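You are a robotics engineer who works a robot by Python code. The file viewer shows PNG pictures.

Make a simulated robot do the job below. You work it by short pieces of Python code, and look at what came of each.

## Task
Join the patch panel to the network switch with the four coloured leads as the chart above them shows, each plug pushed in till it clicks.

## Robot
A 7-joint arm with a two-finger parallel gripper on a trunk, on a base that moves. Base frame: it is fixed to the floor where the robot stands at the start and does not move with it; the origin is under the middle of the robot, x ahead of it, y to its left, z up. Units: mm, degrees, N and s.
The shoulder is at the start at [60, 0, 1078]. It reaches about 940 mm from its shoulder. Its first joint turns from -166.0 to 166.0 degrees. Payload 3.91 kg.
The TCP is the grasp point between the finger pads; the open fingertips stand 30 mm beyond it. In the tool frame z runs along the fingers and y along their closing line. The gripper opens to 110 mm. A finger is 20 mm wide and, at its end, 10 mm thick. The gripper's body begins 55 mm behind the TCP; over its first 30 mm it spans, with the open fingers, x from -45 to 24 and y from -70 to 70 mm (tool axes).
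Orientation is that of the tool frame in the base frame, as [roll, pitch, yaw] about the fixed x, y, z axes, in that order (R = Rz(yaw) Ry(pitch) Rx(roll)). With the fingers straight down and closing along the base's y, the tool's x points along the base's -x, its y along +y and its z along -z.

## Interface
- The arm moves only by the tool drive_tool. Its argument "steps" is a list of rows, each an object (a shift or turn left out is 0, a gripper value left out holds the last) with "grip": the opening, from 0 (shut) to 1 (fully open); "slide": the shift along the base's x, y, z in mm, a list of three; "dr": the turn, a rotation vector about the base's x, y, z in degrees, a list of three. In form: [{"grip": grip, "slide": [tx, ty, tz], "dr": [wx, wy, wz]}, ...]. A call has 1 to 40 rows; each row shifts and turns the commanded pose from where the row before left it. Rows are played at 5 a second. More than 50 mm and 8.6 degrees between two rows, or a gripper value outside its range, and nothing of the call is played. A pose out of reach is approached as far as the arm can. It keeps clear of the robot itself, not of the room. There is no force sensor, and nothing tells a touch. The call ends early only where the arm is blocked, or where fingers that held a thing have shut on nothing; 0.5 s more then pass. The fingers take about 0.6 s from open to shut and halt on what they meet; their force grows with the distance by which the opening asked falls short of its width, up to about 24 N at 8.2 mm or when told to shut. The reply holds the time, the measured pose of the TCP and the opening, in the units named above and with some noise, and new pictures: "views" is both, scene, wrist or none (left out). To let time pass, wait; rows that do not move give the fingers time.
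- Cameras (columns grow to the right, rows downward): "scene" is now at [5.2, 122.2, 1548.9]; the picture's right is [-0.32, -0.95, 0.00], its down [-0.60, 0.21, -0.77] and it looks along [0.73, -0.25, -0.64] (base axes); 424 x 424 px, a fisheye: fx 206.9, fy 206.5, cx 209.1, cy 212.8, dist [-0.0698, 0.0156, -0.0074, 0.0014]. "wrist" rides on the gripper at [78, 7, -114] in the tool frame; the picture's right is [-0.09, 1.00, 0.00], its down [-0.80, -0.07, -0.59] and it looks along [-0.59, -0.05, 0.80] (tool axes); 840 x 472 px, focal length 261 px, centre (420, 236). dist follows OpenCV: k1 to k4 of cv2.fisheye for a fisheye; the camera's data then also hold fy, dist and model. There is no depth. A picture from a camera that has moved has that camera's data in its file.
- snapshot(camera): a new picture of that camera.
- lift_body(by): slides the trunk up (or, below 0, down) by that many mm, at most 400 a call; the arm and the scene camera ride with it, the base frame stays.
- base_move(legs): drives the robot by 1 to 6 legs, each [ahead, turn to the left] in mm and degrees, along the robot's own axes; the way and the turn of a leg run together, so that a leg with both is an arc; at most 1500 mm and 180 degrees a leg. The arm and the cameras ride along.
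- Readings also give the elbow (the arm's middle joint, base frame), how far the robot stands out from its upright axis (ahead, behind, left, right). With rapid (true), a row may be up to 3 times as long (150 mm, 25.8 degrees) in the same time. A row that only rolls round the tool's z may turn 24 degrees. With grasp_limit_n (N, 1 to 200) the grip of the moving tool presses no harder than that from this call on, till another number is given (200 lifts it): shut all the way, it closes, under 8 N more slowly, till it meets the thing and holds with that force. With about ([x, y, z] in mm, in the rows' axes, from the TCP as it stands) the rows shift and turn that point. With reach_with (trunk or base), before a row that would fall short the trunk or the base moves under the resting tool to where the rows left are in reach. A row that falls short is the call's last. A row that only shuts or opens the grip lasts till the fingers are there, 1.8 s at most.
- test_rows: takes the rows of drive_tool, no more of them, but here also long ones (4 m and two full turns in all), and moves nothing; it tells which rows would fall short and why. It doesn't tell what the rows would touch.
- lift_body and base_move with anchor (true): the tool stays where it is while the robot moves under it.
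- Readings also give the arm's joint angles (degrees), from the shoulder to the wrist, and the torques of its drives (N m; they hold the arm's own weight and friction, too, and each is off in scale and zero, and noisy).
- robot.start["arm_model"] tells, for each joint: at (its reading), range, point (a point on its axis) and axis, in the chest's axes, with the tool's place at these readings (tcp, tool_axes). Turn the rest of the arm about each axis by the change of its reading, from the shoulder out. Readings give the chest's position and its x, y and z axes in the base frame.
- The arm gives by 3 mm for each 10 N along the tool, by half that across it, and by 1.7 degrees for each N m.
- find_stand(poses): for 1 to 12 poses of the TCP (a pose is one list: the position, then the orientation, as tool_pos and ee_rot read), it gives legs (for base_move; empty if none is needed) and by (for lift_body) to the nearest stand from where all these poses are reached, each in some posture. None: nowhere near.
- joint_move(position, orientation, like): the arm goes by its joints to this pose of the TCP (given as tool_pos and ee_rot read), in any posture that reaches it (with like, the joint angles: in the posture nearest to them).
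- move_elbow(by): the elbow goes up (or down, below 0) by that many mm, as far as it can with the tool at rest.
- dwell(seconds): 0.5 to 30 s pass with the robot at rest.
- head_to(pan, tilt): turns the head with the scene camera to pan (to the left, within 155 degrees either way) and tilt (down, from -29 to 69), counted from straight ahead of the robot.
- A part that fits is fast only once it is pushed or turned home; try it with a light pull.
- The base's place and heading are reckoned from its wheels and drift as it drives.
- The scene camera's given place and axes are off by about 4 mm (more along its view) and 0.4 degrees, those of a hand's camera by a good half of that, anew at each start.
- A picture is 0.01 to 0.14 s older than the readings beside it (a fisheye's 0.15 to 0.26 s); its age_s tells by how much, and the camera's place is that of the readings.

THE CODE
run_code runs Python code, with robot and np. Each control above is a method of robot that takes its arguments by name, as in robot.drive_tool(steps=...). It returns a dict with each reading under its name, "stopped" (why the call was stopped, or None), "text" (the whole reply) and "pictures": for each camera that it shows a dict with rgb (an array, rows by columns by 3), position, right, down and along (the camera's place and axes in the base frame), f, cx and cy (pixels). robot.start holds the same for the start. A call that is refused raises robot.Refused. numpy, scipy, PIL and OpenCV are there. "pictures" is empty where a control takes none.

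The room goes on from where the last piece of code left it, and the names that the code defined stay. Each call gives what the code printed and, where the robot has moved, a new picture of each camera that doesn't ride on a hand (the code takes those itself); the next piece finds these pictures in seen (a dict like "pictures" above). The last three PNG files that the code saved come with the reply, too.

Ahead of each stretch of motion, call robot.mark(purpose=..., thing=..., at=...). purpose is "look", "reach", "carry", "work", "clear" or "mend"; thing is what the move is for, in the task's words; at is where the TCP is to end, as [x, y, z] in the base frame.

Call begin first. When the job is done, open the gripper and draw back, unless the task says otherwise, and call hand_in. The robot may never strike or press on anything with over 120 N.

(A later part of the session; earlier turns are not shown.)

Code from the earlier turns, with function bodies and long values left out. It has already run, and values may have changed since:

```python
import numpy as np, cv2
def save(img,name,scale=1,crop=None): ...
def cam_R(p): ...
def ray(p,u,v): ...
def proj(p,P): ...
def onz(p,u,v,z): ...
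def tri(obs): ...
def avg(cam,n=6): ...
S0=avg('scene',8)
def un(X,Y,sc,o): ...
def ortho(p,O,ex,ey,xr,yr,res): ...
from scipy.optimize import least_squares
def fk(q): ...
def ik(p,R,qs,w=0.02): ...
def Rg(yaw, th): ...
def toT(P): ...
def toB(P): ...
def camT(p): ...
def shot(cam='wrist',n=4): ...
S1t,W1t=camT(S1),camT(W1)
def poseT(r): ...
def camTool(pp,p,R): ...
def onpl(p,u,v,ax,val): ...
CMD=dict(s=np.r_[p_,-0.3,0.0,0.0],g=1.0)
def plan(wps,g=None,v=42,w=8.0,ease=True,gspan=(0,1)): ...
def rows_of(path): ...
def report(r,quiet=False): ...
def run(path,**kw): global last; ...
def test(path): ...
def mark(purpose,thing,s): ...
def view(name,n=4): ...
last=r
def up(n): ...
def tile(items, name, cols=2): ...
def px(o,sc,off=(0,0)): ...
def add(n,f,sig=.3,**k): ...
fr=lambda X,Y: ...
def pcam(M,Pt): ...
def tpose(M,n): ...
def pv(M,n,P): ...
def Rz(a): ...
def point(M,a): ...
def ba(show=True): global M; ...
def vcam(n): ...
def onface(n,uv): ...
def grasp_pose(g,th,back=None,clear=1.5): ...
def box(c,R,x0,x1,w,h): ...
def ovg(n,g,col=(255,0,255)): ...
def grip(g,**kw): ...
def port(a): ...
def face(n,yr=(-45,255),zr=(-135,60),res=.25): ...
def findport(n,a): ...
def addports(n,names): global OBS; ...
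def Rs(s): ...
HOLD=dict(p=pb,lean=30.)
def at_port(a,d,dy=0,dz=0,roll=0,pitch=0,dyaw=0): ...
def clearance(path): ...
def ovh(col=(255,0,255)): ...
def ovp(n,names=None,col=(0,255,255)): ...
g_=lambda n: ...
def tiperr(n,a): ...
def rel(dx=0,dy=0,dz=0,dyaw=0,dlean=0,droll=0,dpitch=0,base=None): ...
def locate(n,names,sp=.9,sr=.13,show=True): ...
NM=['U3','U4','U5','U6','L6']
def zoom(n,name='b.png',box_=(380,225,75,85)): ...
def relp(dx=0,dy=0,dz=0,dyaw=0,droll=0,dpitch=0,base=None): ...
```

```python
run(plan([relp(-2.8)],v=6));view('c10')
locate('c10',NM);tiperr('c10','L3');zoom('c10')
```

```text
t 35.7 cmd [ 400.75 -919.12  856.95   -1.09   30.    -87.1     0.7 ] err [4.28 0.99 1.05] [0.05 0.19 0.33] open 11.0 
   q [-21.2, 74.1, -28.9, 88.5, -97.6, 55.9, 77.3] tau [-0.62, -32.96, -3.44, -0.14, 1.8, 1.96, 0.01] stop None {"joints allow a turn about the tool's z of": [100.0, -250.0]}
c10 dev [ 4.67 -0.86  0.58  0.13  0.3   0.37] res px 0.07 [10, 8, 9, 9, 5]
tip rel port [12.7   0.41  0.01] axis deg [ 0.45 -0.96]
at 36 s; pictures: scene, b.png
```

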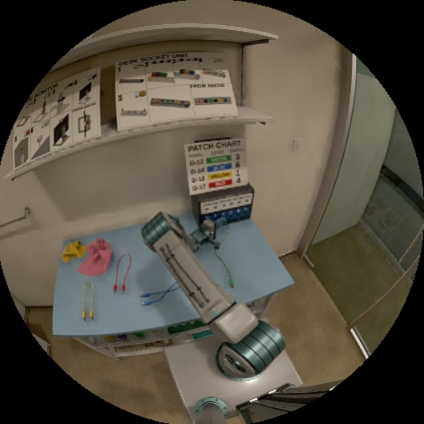

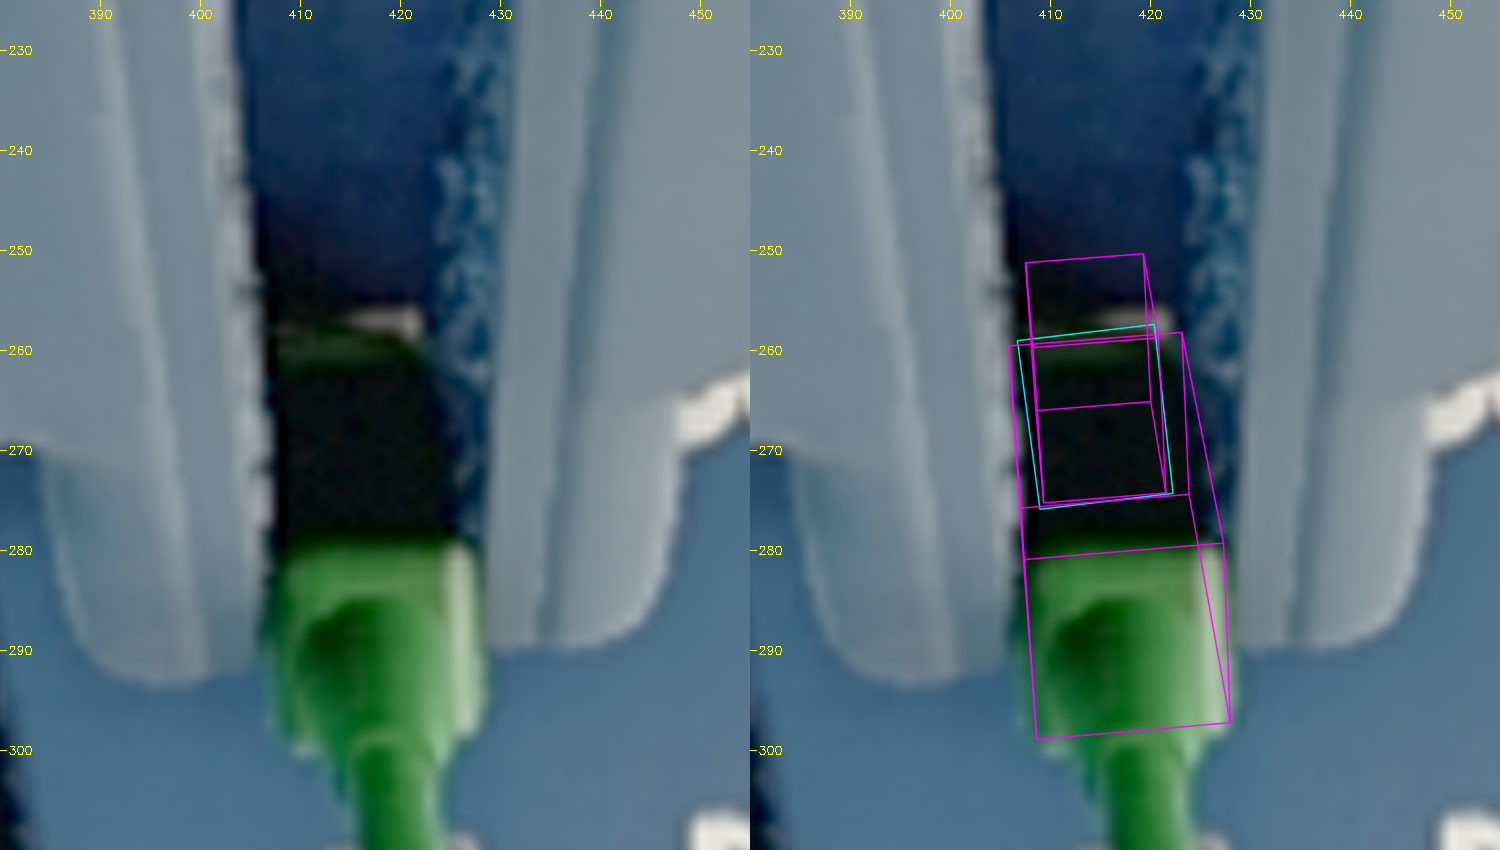

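```python
S0t=camT(S0)
print('shelf',tri([(S0t,562/2.5,256/2.5),(S1t,680/2.5,298/2.5)]),tri([(S0t,15/2.5,455/2.5),(S1t,10/2.5,447/2.5)]))
def plugpt(g,a,flat=False):
    L,W,H,N,hn=M['dim']
    if flat: W,H,hn=H,W,3.3
    l=[N,0,hn] if a=='tip' else [0 if a[0]=='f' else -L,W/2*(1 if a[1]=='l' else -1),H/2*(1 if a[2]=='t' else -1)]
    return np.r_[g[:2],M['zt'][0]+H/2]+Rz(g[2])@l
def fitplug(obs,g0,flat=False):
    # obs: list of (view, pixel function, {corner:(X,Y)})
    def f(g): return np.concatenate([(pv(M,n,np.array([plugpt(g,a,flat) for a in d]))-np.array([fp(*d[a]) for a in d])).ravel() for n,fp,d in obs])
    s=least_squares(f,g0);print('plug',s.x,'flat',flat,'rms px',round(np.sqrt(np.mean(s.fun**2)),2));return s.x
f_=px((30,335),6,(910,690))
R2=fitplug([('w1',f_,dict(frt=(1138,889),flt=(1162,903),brt=(1222,790),blt=(1254,793),tip=(1103,947)))],[190,-400,170])
B2=fitplug([('w1',f_,dict(frt=(1427,1031),flt=(1400,1087),brt=(1530,1023),blt=(1508,1080),tip=(1355,1064)))],[135,-480,90])
B1=fitplug([('w1',f_,dict(frt=(1320,1232),flt=(1287,1293),brt=(1430,1222),blt=(1402,1286),tip=(1241,1268)))],[95,-480,90])
gp=np.r_[grasp_pose(R2,40),0];print(gp)
s0=relp(4.6,-.5,.4);zax=Rs(s0)[:,2]
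s1=s0.copy();s1[:3]-=28*zax
hover=gp+[6,-1,38,0,0,0,0]
sv=CMD['s'].copy();CMD['s']=s0;CMD['g']=28/110
pa=plan([s1,[350,-850,895,8,30,-76,0],[270,-620,960,85,35,-25,0],hover],g=30/110);clearance(pa)
CMD['s']=sv;CMD['g']=0;test(pa)
```

```text
shelf (array([  379.33, -1118.06,  1377.71]), [array([0. , 0.1]), array([-0. , -0.2])]) (array([ 394.74,   18.07, 1369.72]), [array([0.1, 0.3]), array([-0.1, -0.3])])
plug [ 191.93 -400.43  163.5 ] flat False rms px 0.69
plug [ 146.56 -489.04   88.61] flat False rms px 0.31
plug [ 107.15 -487.79   88.45] flat False rms px 0.25
[ 221.12 -409.07  833.15  163.5    40.      0.      0.  ]
min clear bench(body,wrist,cam) face(body,wrist,cam) [ 3.1   6.86 31.42 13.38 22.35 53.49]
27 every row is in reach
at 36 s; pictures: scene
```

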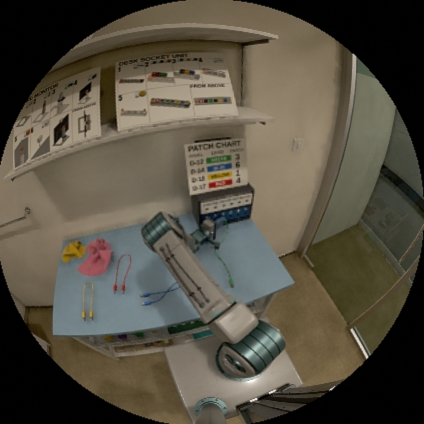

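```python
mark('clear','green plug in switch port 3',s1)
path=[(s0,0.),(s0,28/110)]+pa
run(path[:5]);view('c11')
mark('reach','red lead, first plug',gp)
run(path[5:]);view('d0');sb=shot('scene',4)
tile([('c11',0,0,840,472,1.5),('d0',0,150,840,322,1.5)],'a.png',1)
tile([('d0',350,270,150,110,9,ovg('d0',R2))],'b.png')
tile([(sb['rgb'],180,180,120,130,7)],'c.png')
```

```text
t 37.4 cmd [ 358.66 -861.12  886.15    4.92   30.    -79.39    0.13] err [-0.42  0.7   1.15] [-0.02  0.07  0.01] open 28.1 
   q [-27.8, 62.7, -27.0, 105.7, -105.3, 53.8, 88.6] tau [-0.57, -29.79, -2.89, -2.23, 0.07, 1.25, -0.05] stop None {"joints allow a turn about the tool's z of": [90.0, -260.0]}
t 42.9 cmd [ 227.12 -410.07  871.15  163.5    40.      0.      0.  ] err [ 1.06 -0.78 -0.25] [-0.12  0.14  0.12] open 28.1 
   q [-23.0, 63.8, 8.3, 64.2, -160.3, -82.7, 37.0] tau [-1.39, -36.99, 1.92, -3.94, 0.68, -0.43, 0.01] stop None {"joints allow a turn about the tool's z of": [150.0, -210.0]}
at 43 s; pictures: scene, a.png, b.png, c.png
```

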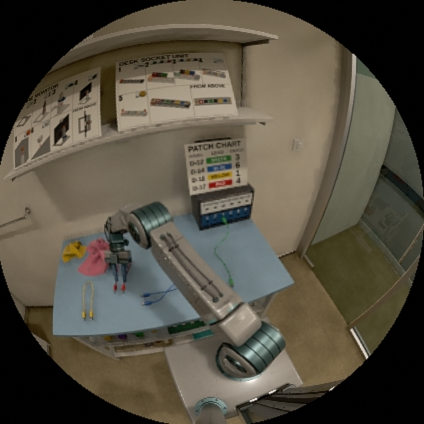

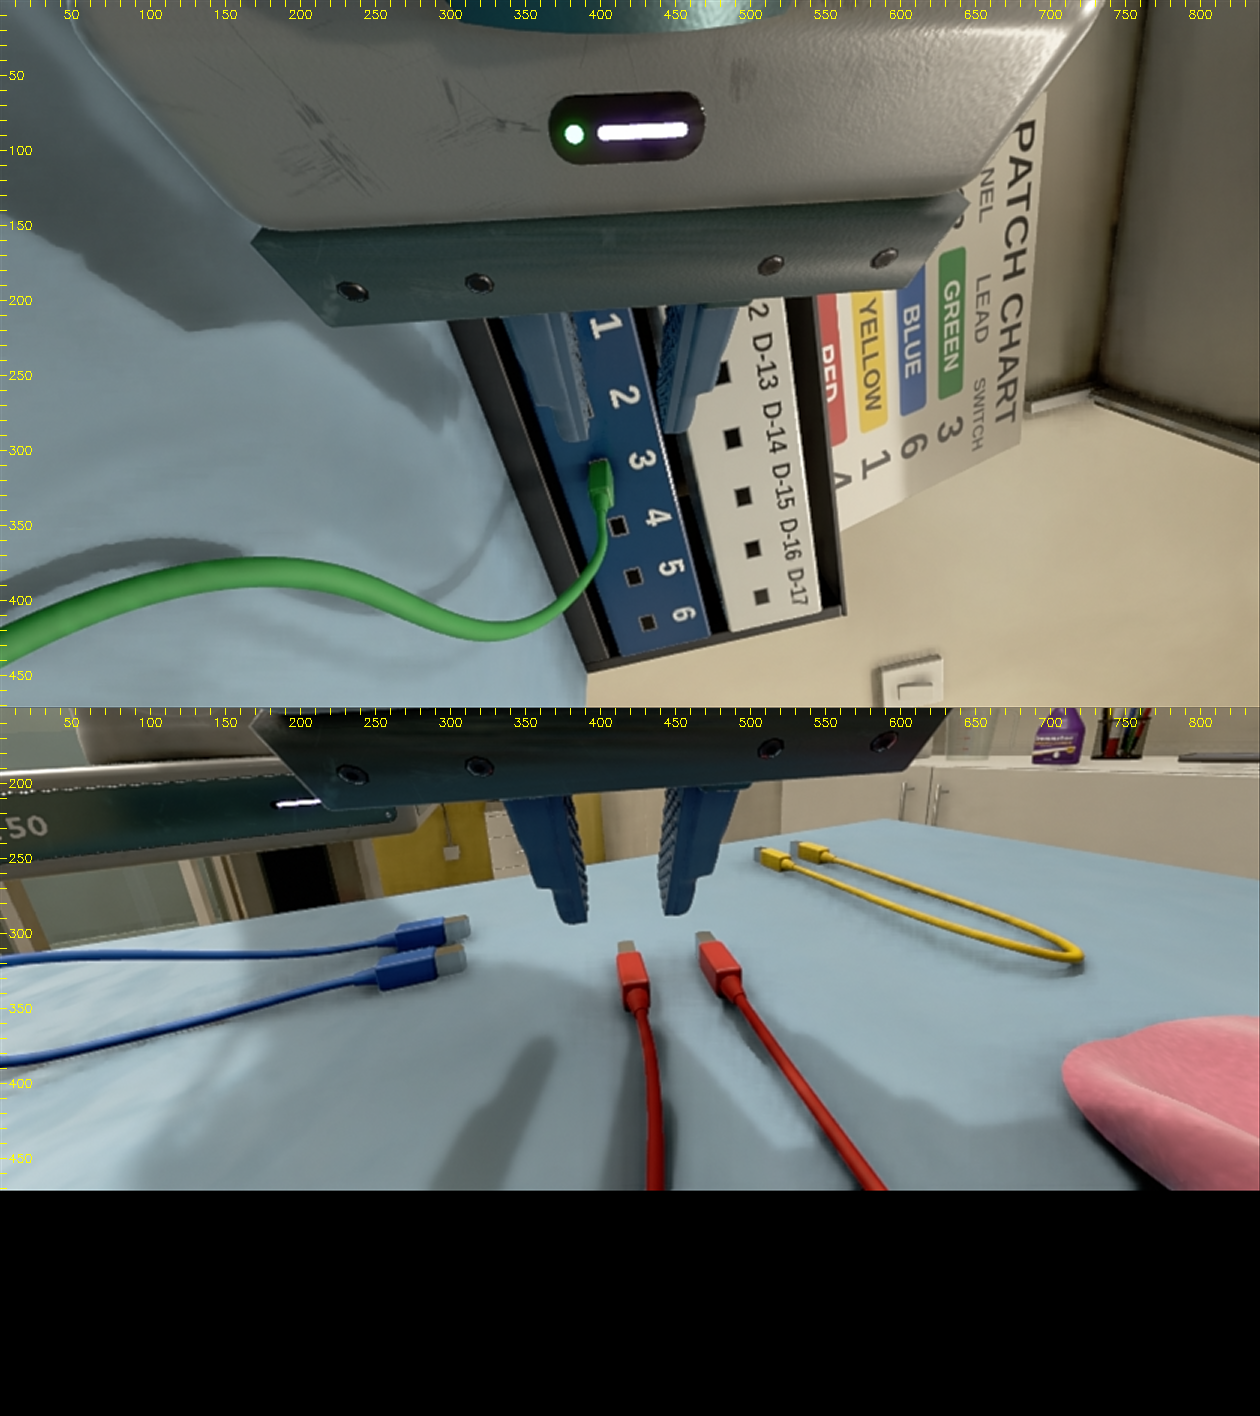

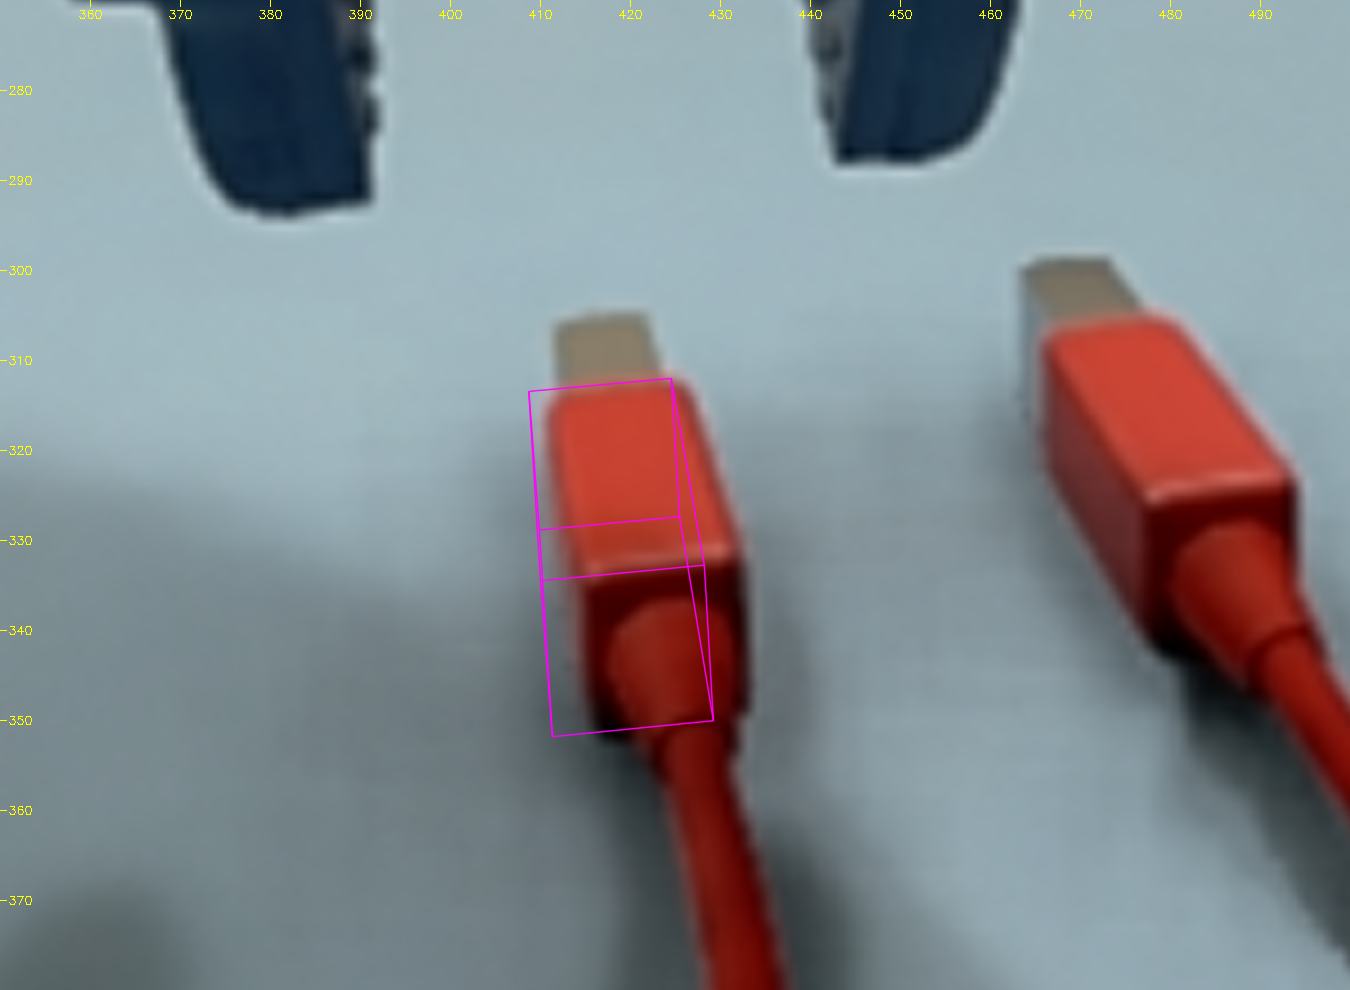

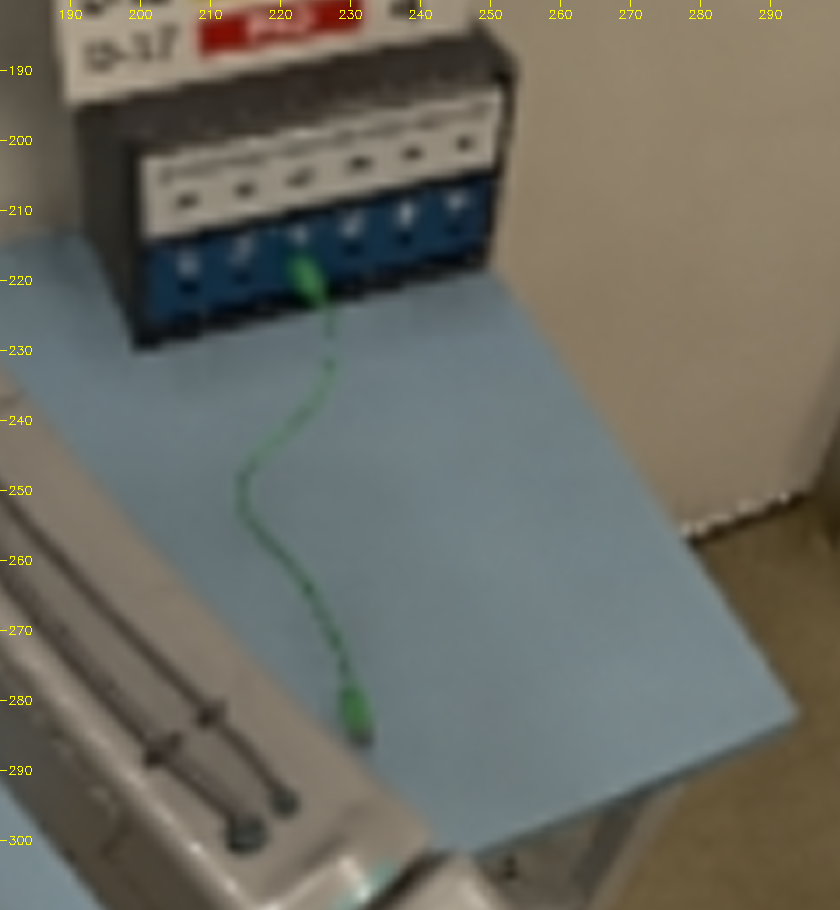

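```python
f_=px((350,270),9)
R2=fitplug([('d0',f_,dict(flt=(545,390),frt=(688,376),blt=(581,577),brt=(745,561),bld=(592,738),brd=(749,716),tip=(600,314)))],R2)
gp=np.r_[grasp_pose(R2,40,clear=1.2),0];print(gp)
mark('reach','red lead, first plug',gp)
run(plan([gp+[1.5,0,16,0,0,0,0],gp],v=16));view('d1')
tile([('d1',380,225,75,85,10,ovg('d1',R2)),('d1',380,225,75,85,10)],'a.png')
tile([('d0',235,275,90,70,10),('d0',490,225,90,50,10)],'b.png')
```

```text
plug [ 192.51 -399.13  166.45] flat False rms px 0.19
[ 222.11 -406.27  832.85  166.45   40.      0.      0.  ]
t 44.3 cmd [ 222.11 -406.27  832.85  166.45   40.      0.      0.  ] err [0.99 0.34 0.55] [-0.07  0.02 -0.09] open 28.1 
   q [-28.7, 68.0, -1.1, 61.9, -153.8, -83.4, 30.3] tau [-0.93, -37.73, 0.57, -3.7, 0.63, -0.37, 0.0] stop None {"joints allow a turn about the tool's z of": [150.0, -200.0]}
at 44 s; pictures: scene, a.png, b.png
```

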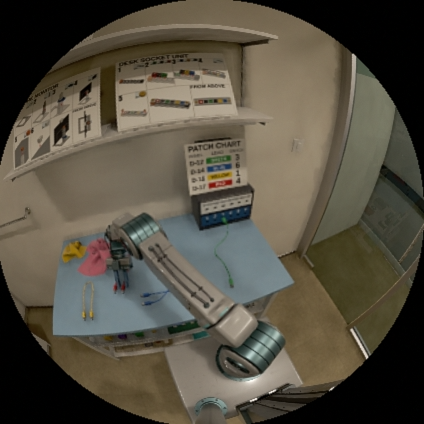

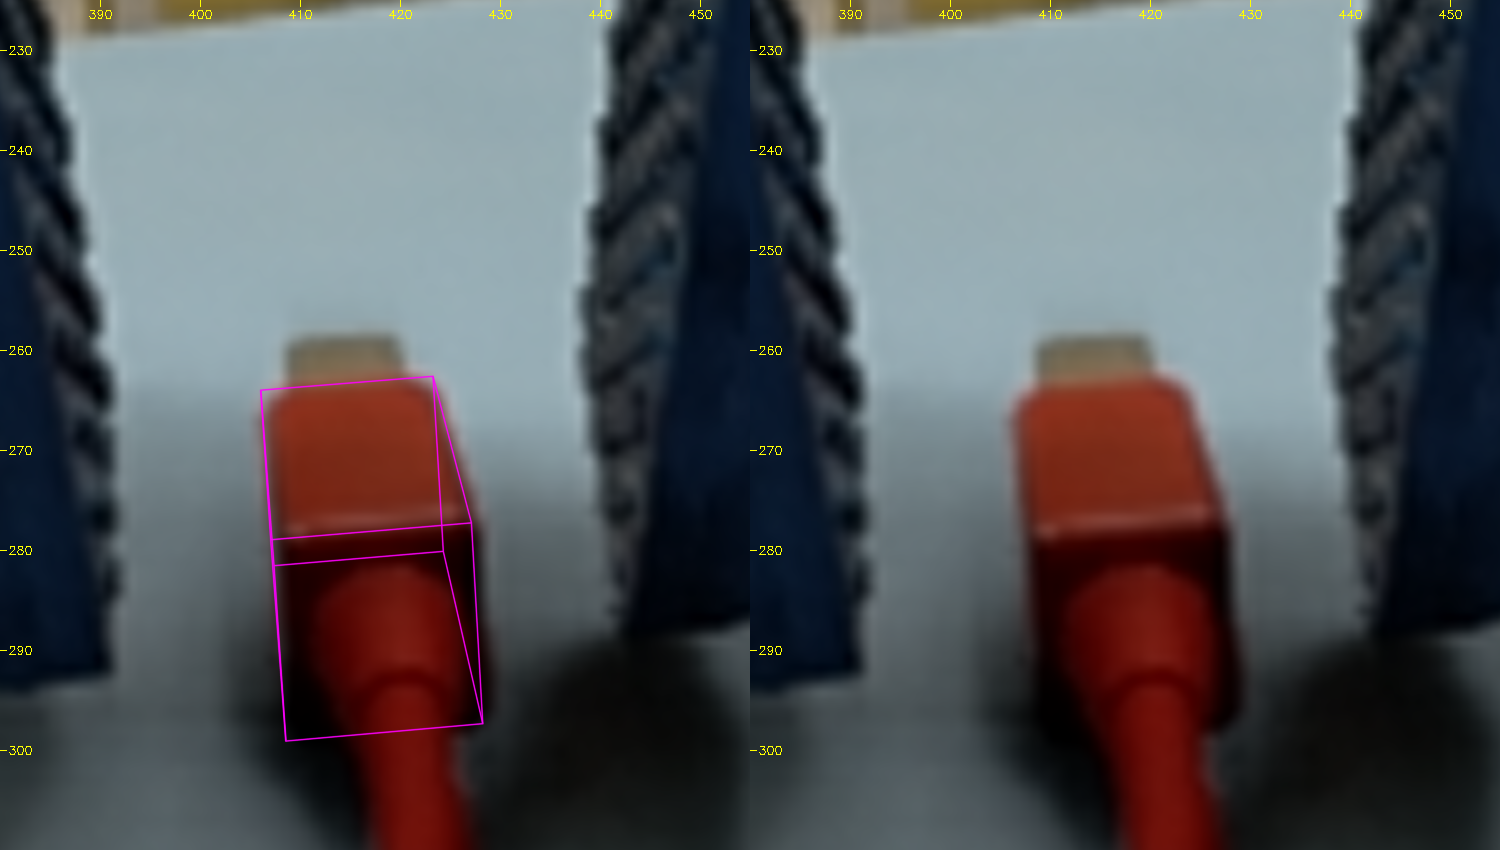

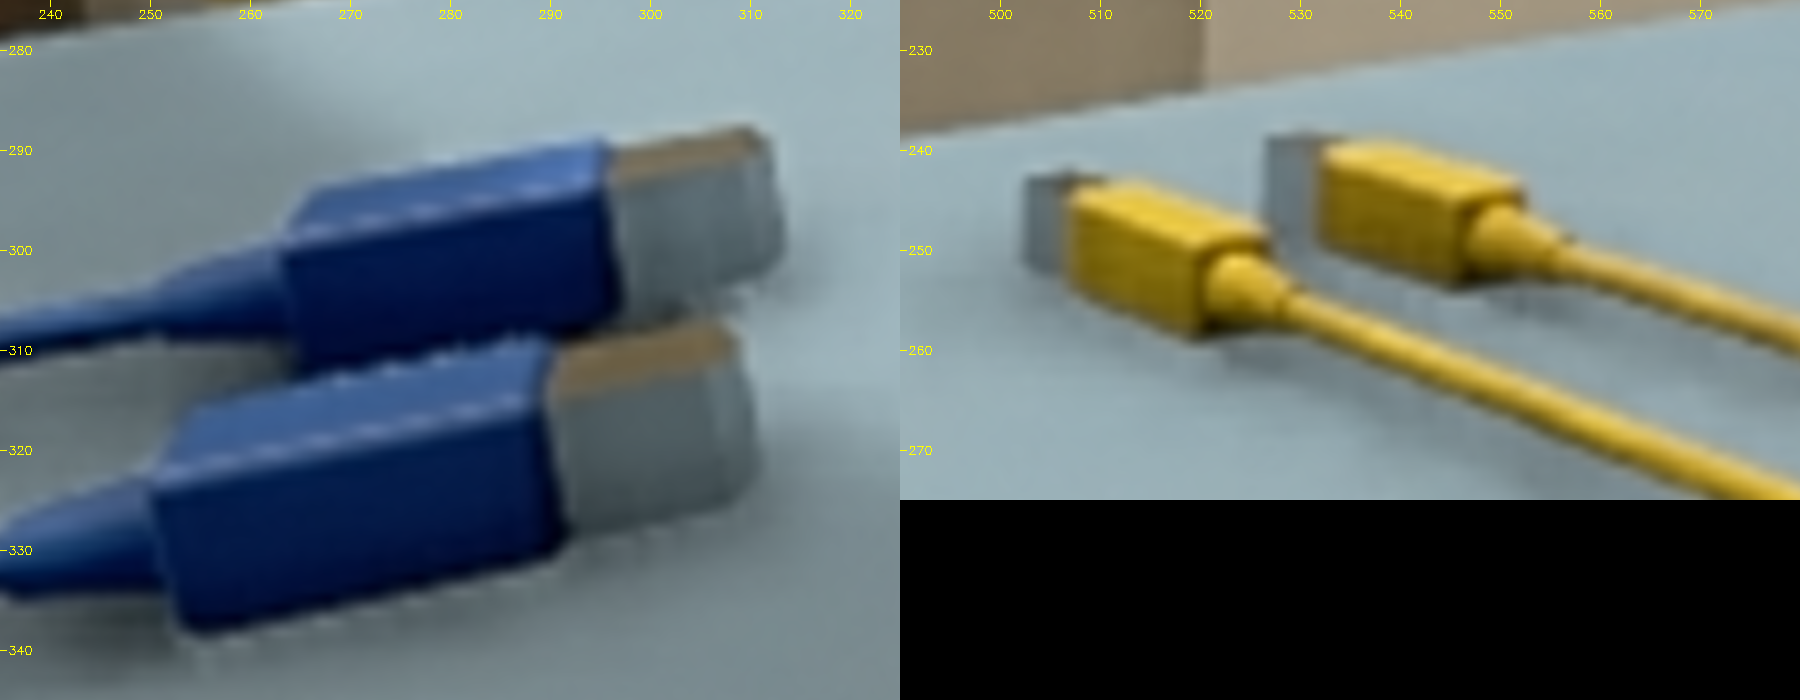

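```python
def take(n,g,lean,flat=False):
    p,R=tpose(M,n);h=M['dim'][1 if flat else 2]/2
    pb=(np.r_[g[:2],M['zt'][0]+h]-p)@R;print('in hand',Rg(0,lean)@pb);pb[1]=-.1
    HOLD.clear();HOLD.update(p=pb,lean=float(lean),flat=flat)
grip(0);view('d2');take('d1',R2,40)
f_=px((235,275),10)
B2=fitplug([('d0',f_,dict(brt=(150,486),frt=(547,405),brd=(182,640),frd=(566,552),blt=(188,410)))],B2)
B1=fitplug([('d0',f_,dict(brt=(281,243),frt=(610,182),frd=(622,322),blt=(310,188),flt=(602,135)))],B1)
Y2=fitplug([('d0',px((490,225),10,(900,0)),dict(flt=(1070,192),fld=(1065,282),blt=(1203,245),bld=(1193,345),brt=(1272,229),frt=(1145,179)))],[85,-215,178])
KR=dict(roll=87.,pitch=.7)
s1=at_port('L4',55,dz=24,**KR)
pa=plan([[220,-412,900,158,40,0,0],[205,-470,1170,85,40,0,0],[190,-700,1270,25,40,0,0],[185,-940,1235,0,40,5,0],[262,-975,1090,-1,40,45,0],s1],v=45)
test(pa);clearance(pa);print([ (i,a[:3].round()) for i,(a,g) in enumerate(pa) if i%3==0])
zoom('d2')
```

```text
t 44.8 cmd [ 222.11 -406.27  832.85  166.45   40.      0.      0.  ] err [1.21 0.57 0.65] [-0.07  0.02  0.01] open 10.9 
   q [-28.7, 68.0, -1.0, 61.8, -153.8, -83.4, 30.3] tau [-0.86, -36.69, 0.78, -3.75, 0.53, -0.35, -0.02] stop None {"joints allow a turn about the tool's z of": [150.0, -200.0]}
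in hand [ 30.42  -0.03 -24.64]
plug [ 148.54 -484.61   89.64] flat False rms px 0.27
plug [ 109.64 -483.51   89.13] flat False rms px 0.6
plug [  87.27 -234.97  177.19] flat False rms px 0.3
36 every row is in reach
min clear bench(body,wrist,cam) face(body,wrist,cam) [18.92 29.84 65.54 60.86 27.27 58.26]
[(0, array([ 222., -408.,  851.])), (3, array([ 217., -420.,  969.])), (6, array([ 212., -435., 1065.])), (9, array([ 208., -455., 1139.])), (12, array([ 202., -492., 1195.])), (15, array([ 196., -573., 1242.])), (18, array([ 190., -691., 1270.])), (21, array([ 187., -823., 1261.])), (24, array([ 187., -947., 1225.])), (27, array([ 233., -966., 1143.])), (30, array([ 281., -983., 1048.])), (33, array([  328., -1004.,   931.]))]
at 45 s; pictures: scene, b.png
```

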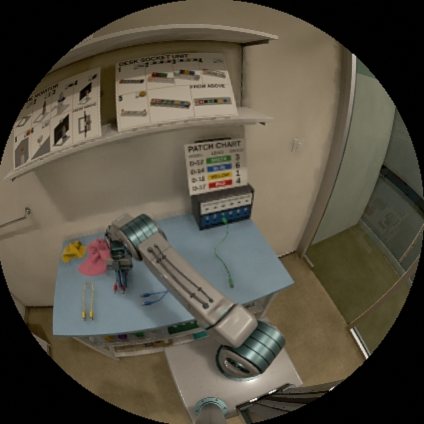

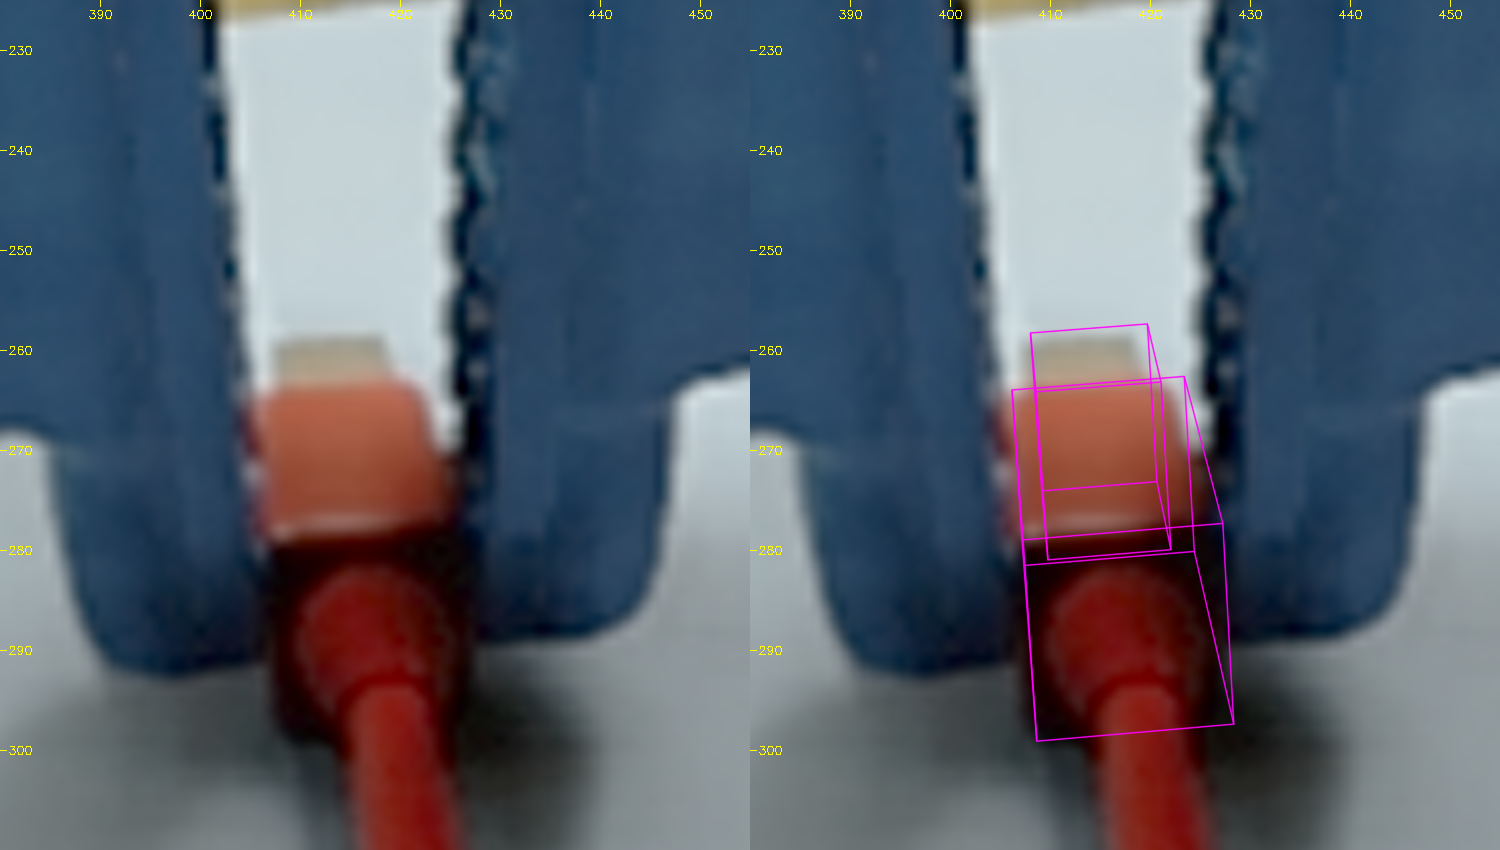

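```python
mark('carry','red lead to switch port 4',at_port('L4',15,**KR))
run(pa[:24]);view('d3');sb=shot('scene',3)
tile([(sb['rgb'],120,60,220,290,3.5)],'a.png');tile([('d3',0,0,840,472,1.5)],'b.png')
```

```text
t 50.1 cmd [ 185.34 -911.01 1246.56    2.03   40.      3.24    0.  ] err [-0.29 -0.42 -0.26] [0.21 0.02 0.16] open 10.9 
   q [15.4, -7.3, -14.6, 112.4, -149.7, -45.1, 132.3] tau [-0.6, -12.06, 0.78, -5.46, 0.67, 0.61, 0.03] stop None {"joints allow a turn about the tool's z of": [40.0, -310.0]}
at 52 s; pictures: scene, a.png, b.png
```

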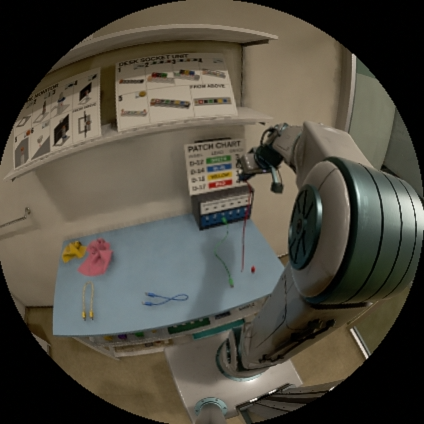

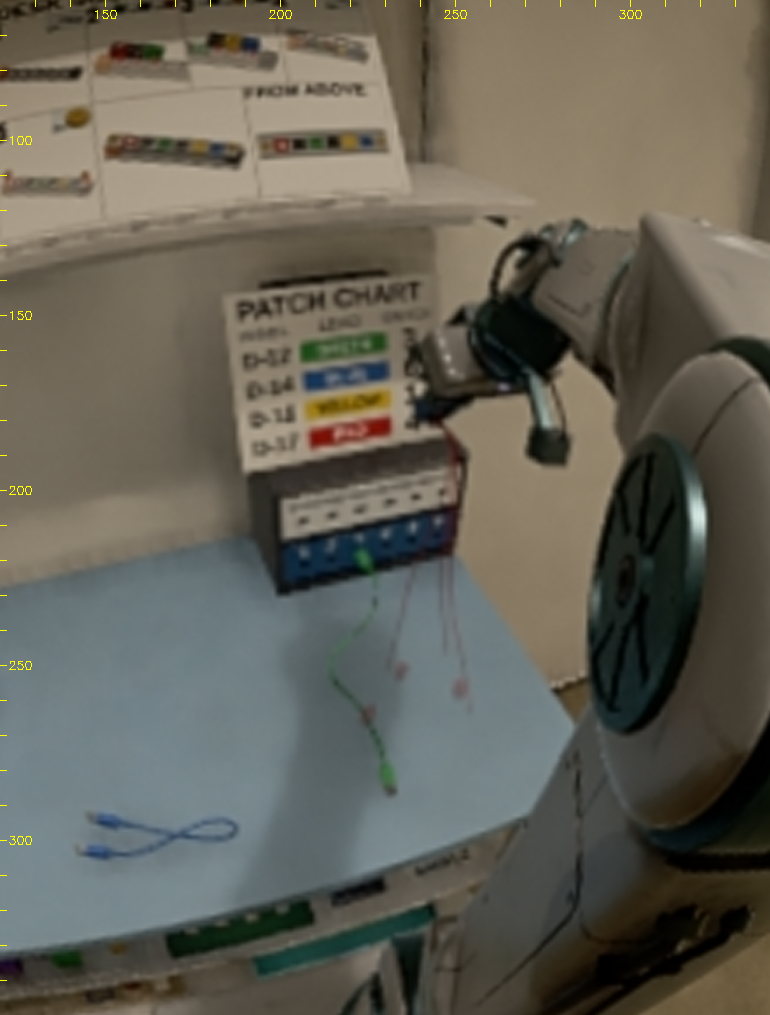

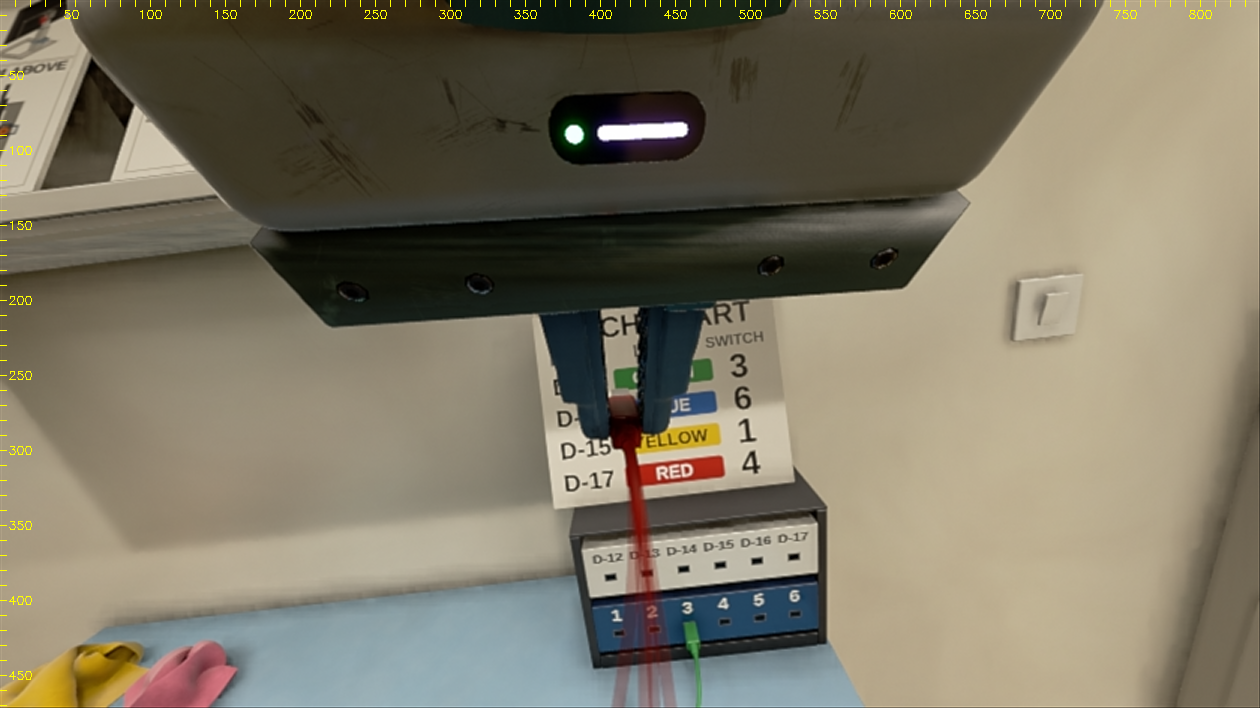

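```python
fr_=[shot('scene',1) for i in range(4)]
tile([(f['rgb'],200,165,85,135,5) for f in fr_],'a.png',4)
zoom('d3')
```

```text
at 57 s; pictures: a.png, b.png
```

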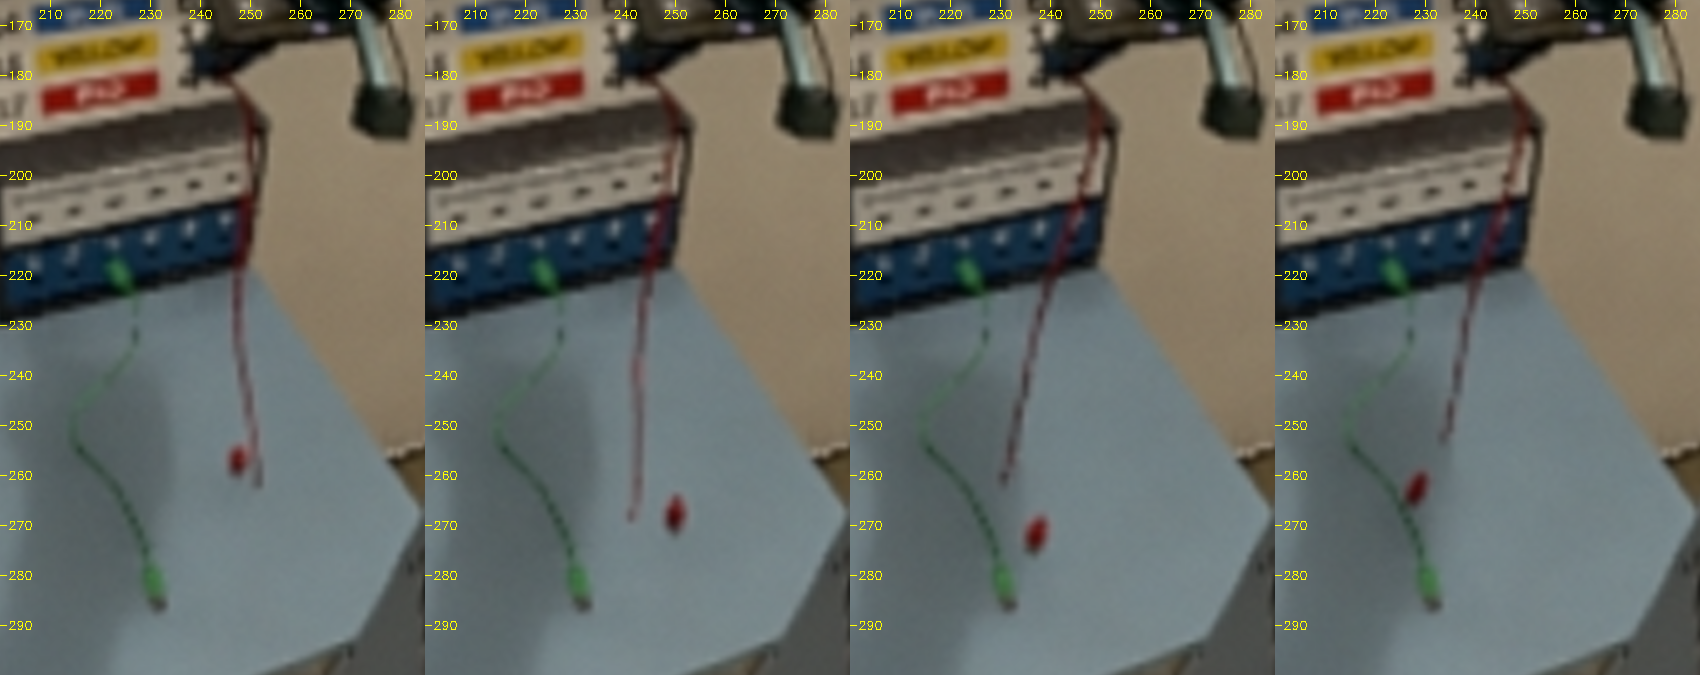

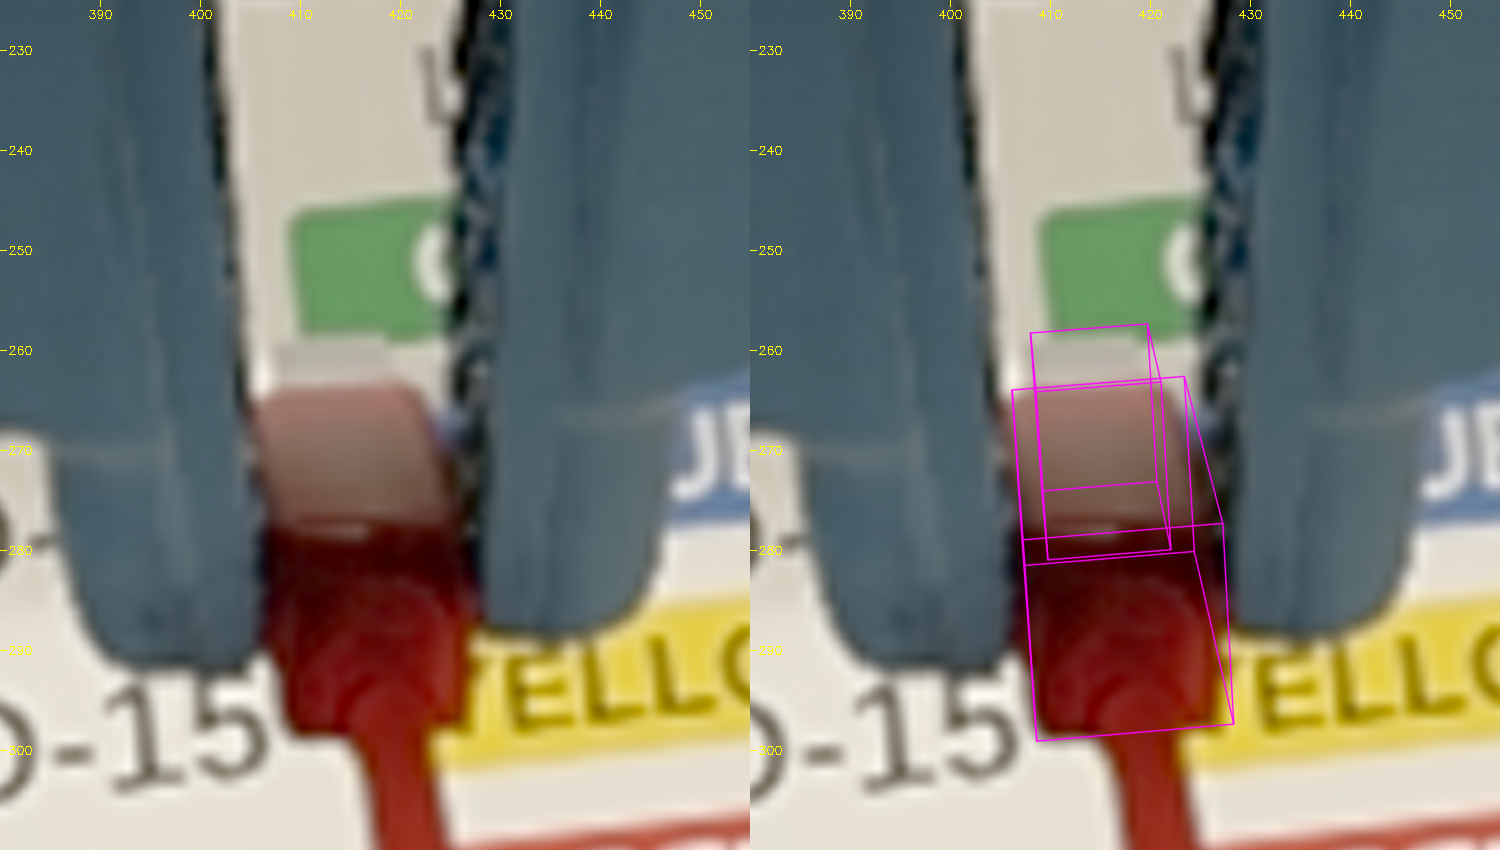

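```python
print(onpl(fr_[0],240,263,1,-911))
HOLD['p'][1]=.55
s1=at_port('L4',55,dz=24,**KR)
pa=plan([[185,-955,1215,0,40,8,0],[200,-968,1180,-1,40,22,0],[275,-985,1070,-1,40,52,0],s1],v=36,w=6.5)
test(pa);clearance(pa)
run(pa);view('d4');sb=shot('scene',3);print(toT(last['elbow']))
tile([(sb['rgb'],170,150,150,170,5)],'a.png');tile([('d4',0,0,840,472,2,ovp('d4'))],'b.png')
```

```text
[ 151.13 -911.    857.  ]
16 every row is in reach
min clear bench(body,wrist,cam) face(body,wrist,cam) [ 25.49  29.19  67.11  60.87 164.03 206.89]
t 65.4 cmd [  346.49 -1012.1    880.6     -1.12    40.      87.       0.7 ] err [0.03 0.16 1.9 ] [0.02 0.1  0.17] open 10.9 
   q [40.2, 73.4, -5.0, 70.4, -89.7, -92.2, 124.8] tau [-1.48, -36.89, 0.73, -3.61, 1.21, -0.61, -0.03] stop None {"joints allow a turn about the tool's z of": [40.0, -290.0]}
[  50.51 -989.7  1148.3 ]
at 66 s; pictures: scene, a.png, b.png
```

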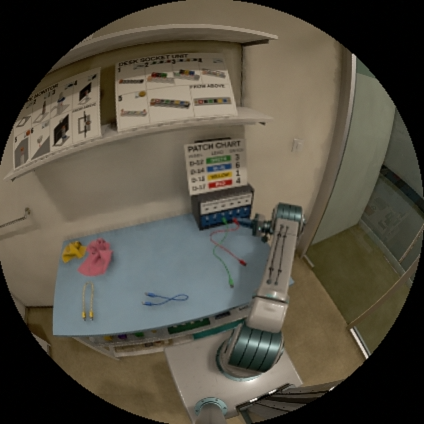

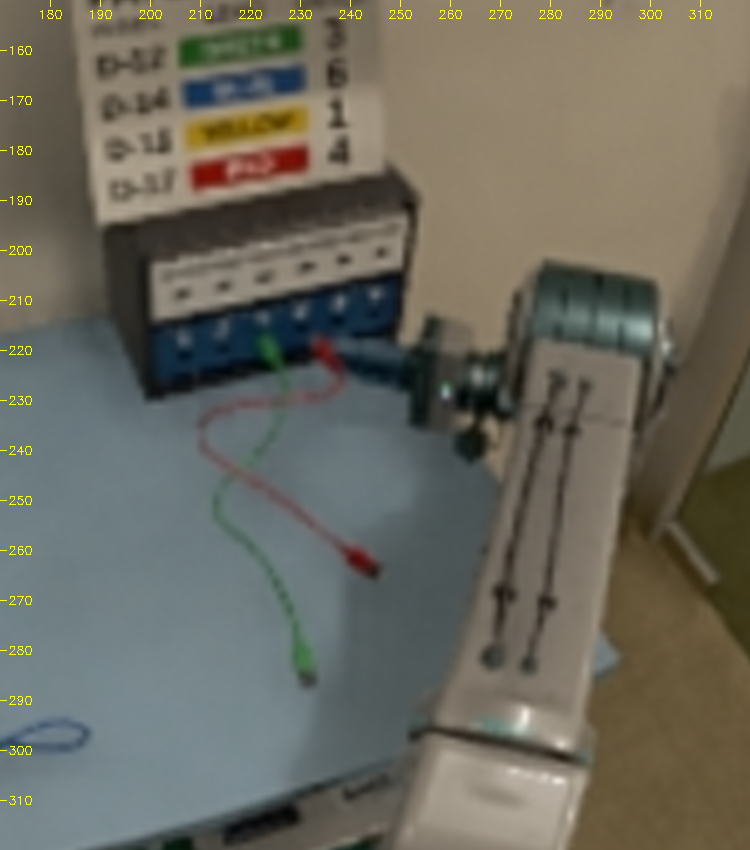

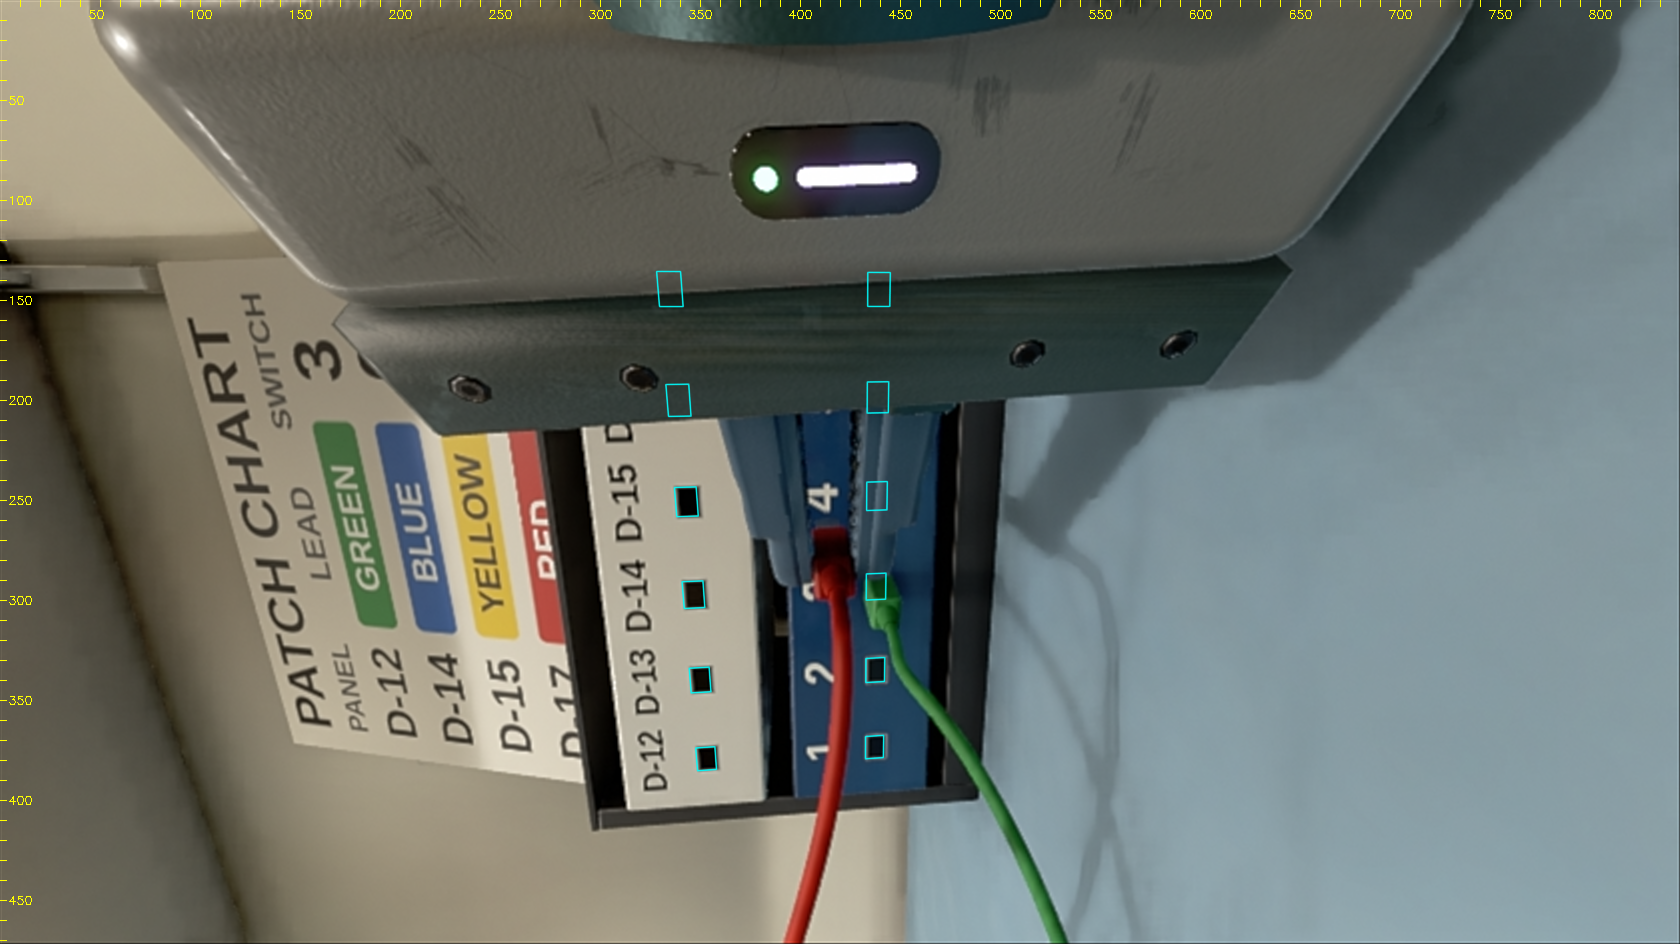

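```python
addports('d4',['L1','L2','U1','U2','U3','U4']);ba(False);print(M['rack'],M['zt'],M['cp'],M['d_d4'])
run(plan([at_port('L4',30,dz=1,**KR),at_port('L4',18,**KR)],v=12));view('d5')
NM=['U1','U2','U3','U4']
locate('d5',NM);e=tiperr('d5','L4');zoom('d5');tile([('d5',0,0,840,472,1.5,ovp('d5'))],'a.png')
```

```text
d4 L1 [437.9  373.13] [0.13 0.87 1.14 0.95] 4.1
d4 L2 [438.13 334.7 ] [0.03 0.7  1.04 0.85] 10.4
d4 U1 [353.79 378.88] [0.21 0.88 1.08 1.02] 4.4
d4 U2 [350.82 339.67] [0.07 0.9  1.   1.  ] 4.3
d4 U3 [347.61 297.11] [-0.04  0.92  0.92  0.95] 4.9
d4 U4 [344.11 250.85] [-0.17  0.94  0.9   0.97] 4.4
[ 434.89 -863.36  855.28   -1.13   41.9    79.83] [802.16] [  73.81    5.14 -110.49] [-0.2  -0.11  0.43  0.02 -0.04  0.01]
t 67.0 cmd [  383.53 -1012.7    856.4     -1.13    40.      87.       0.7 ] err [ 0.29  0.43 -0.2 ] [-0.05  0.17 -0.13] open 10.9 
   q [38.8, 80.1, -4.1, 58.9, -88.2, -90.0, 129.8] tau [-1.03, -38.25, 1.2, -4.1, 1.38, -0.57, -0.06] stop None {"joints allow a turn about the tool's z of": [40.0, -300.0]}
d5 dev [ 0.27 -0.24  0.69 -0.09  0.15 -0.16] res px 0.05 [5, 5, 6, 5]
tip rel port [-3.94 -0.4   0.42] axis deg [-0.21 -0.83]
at 67 s; pictures: scene, b.png, a.png
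```

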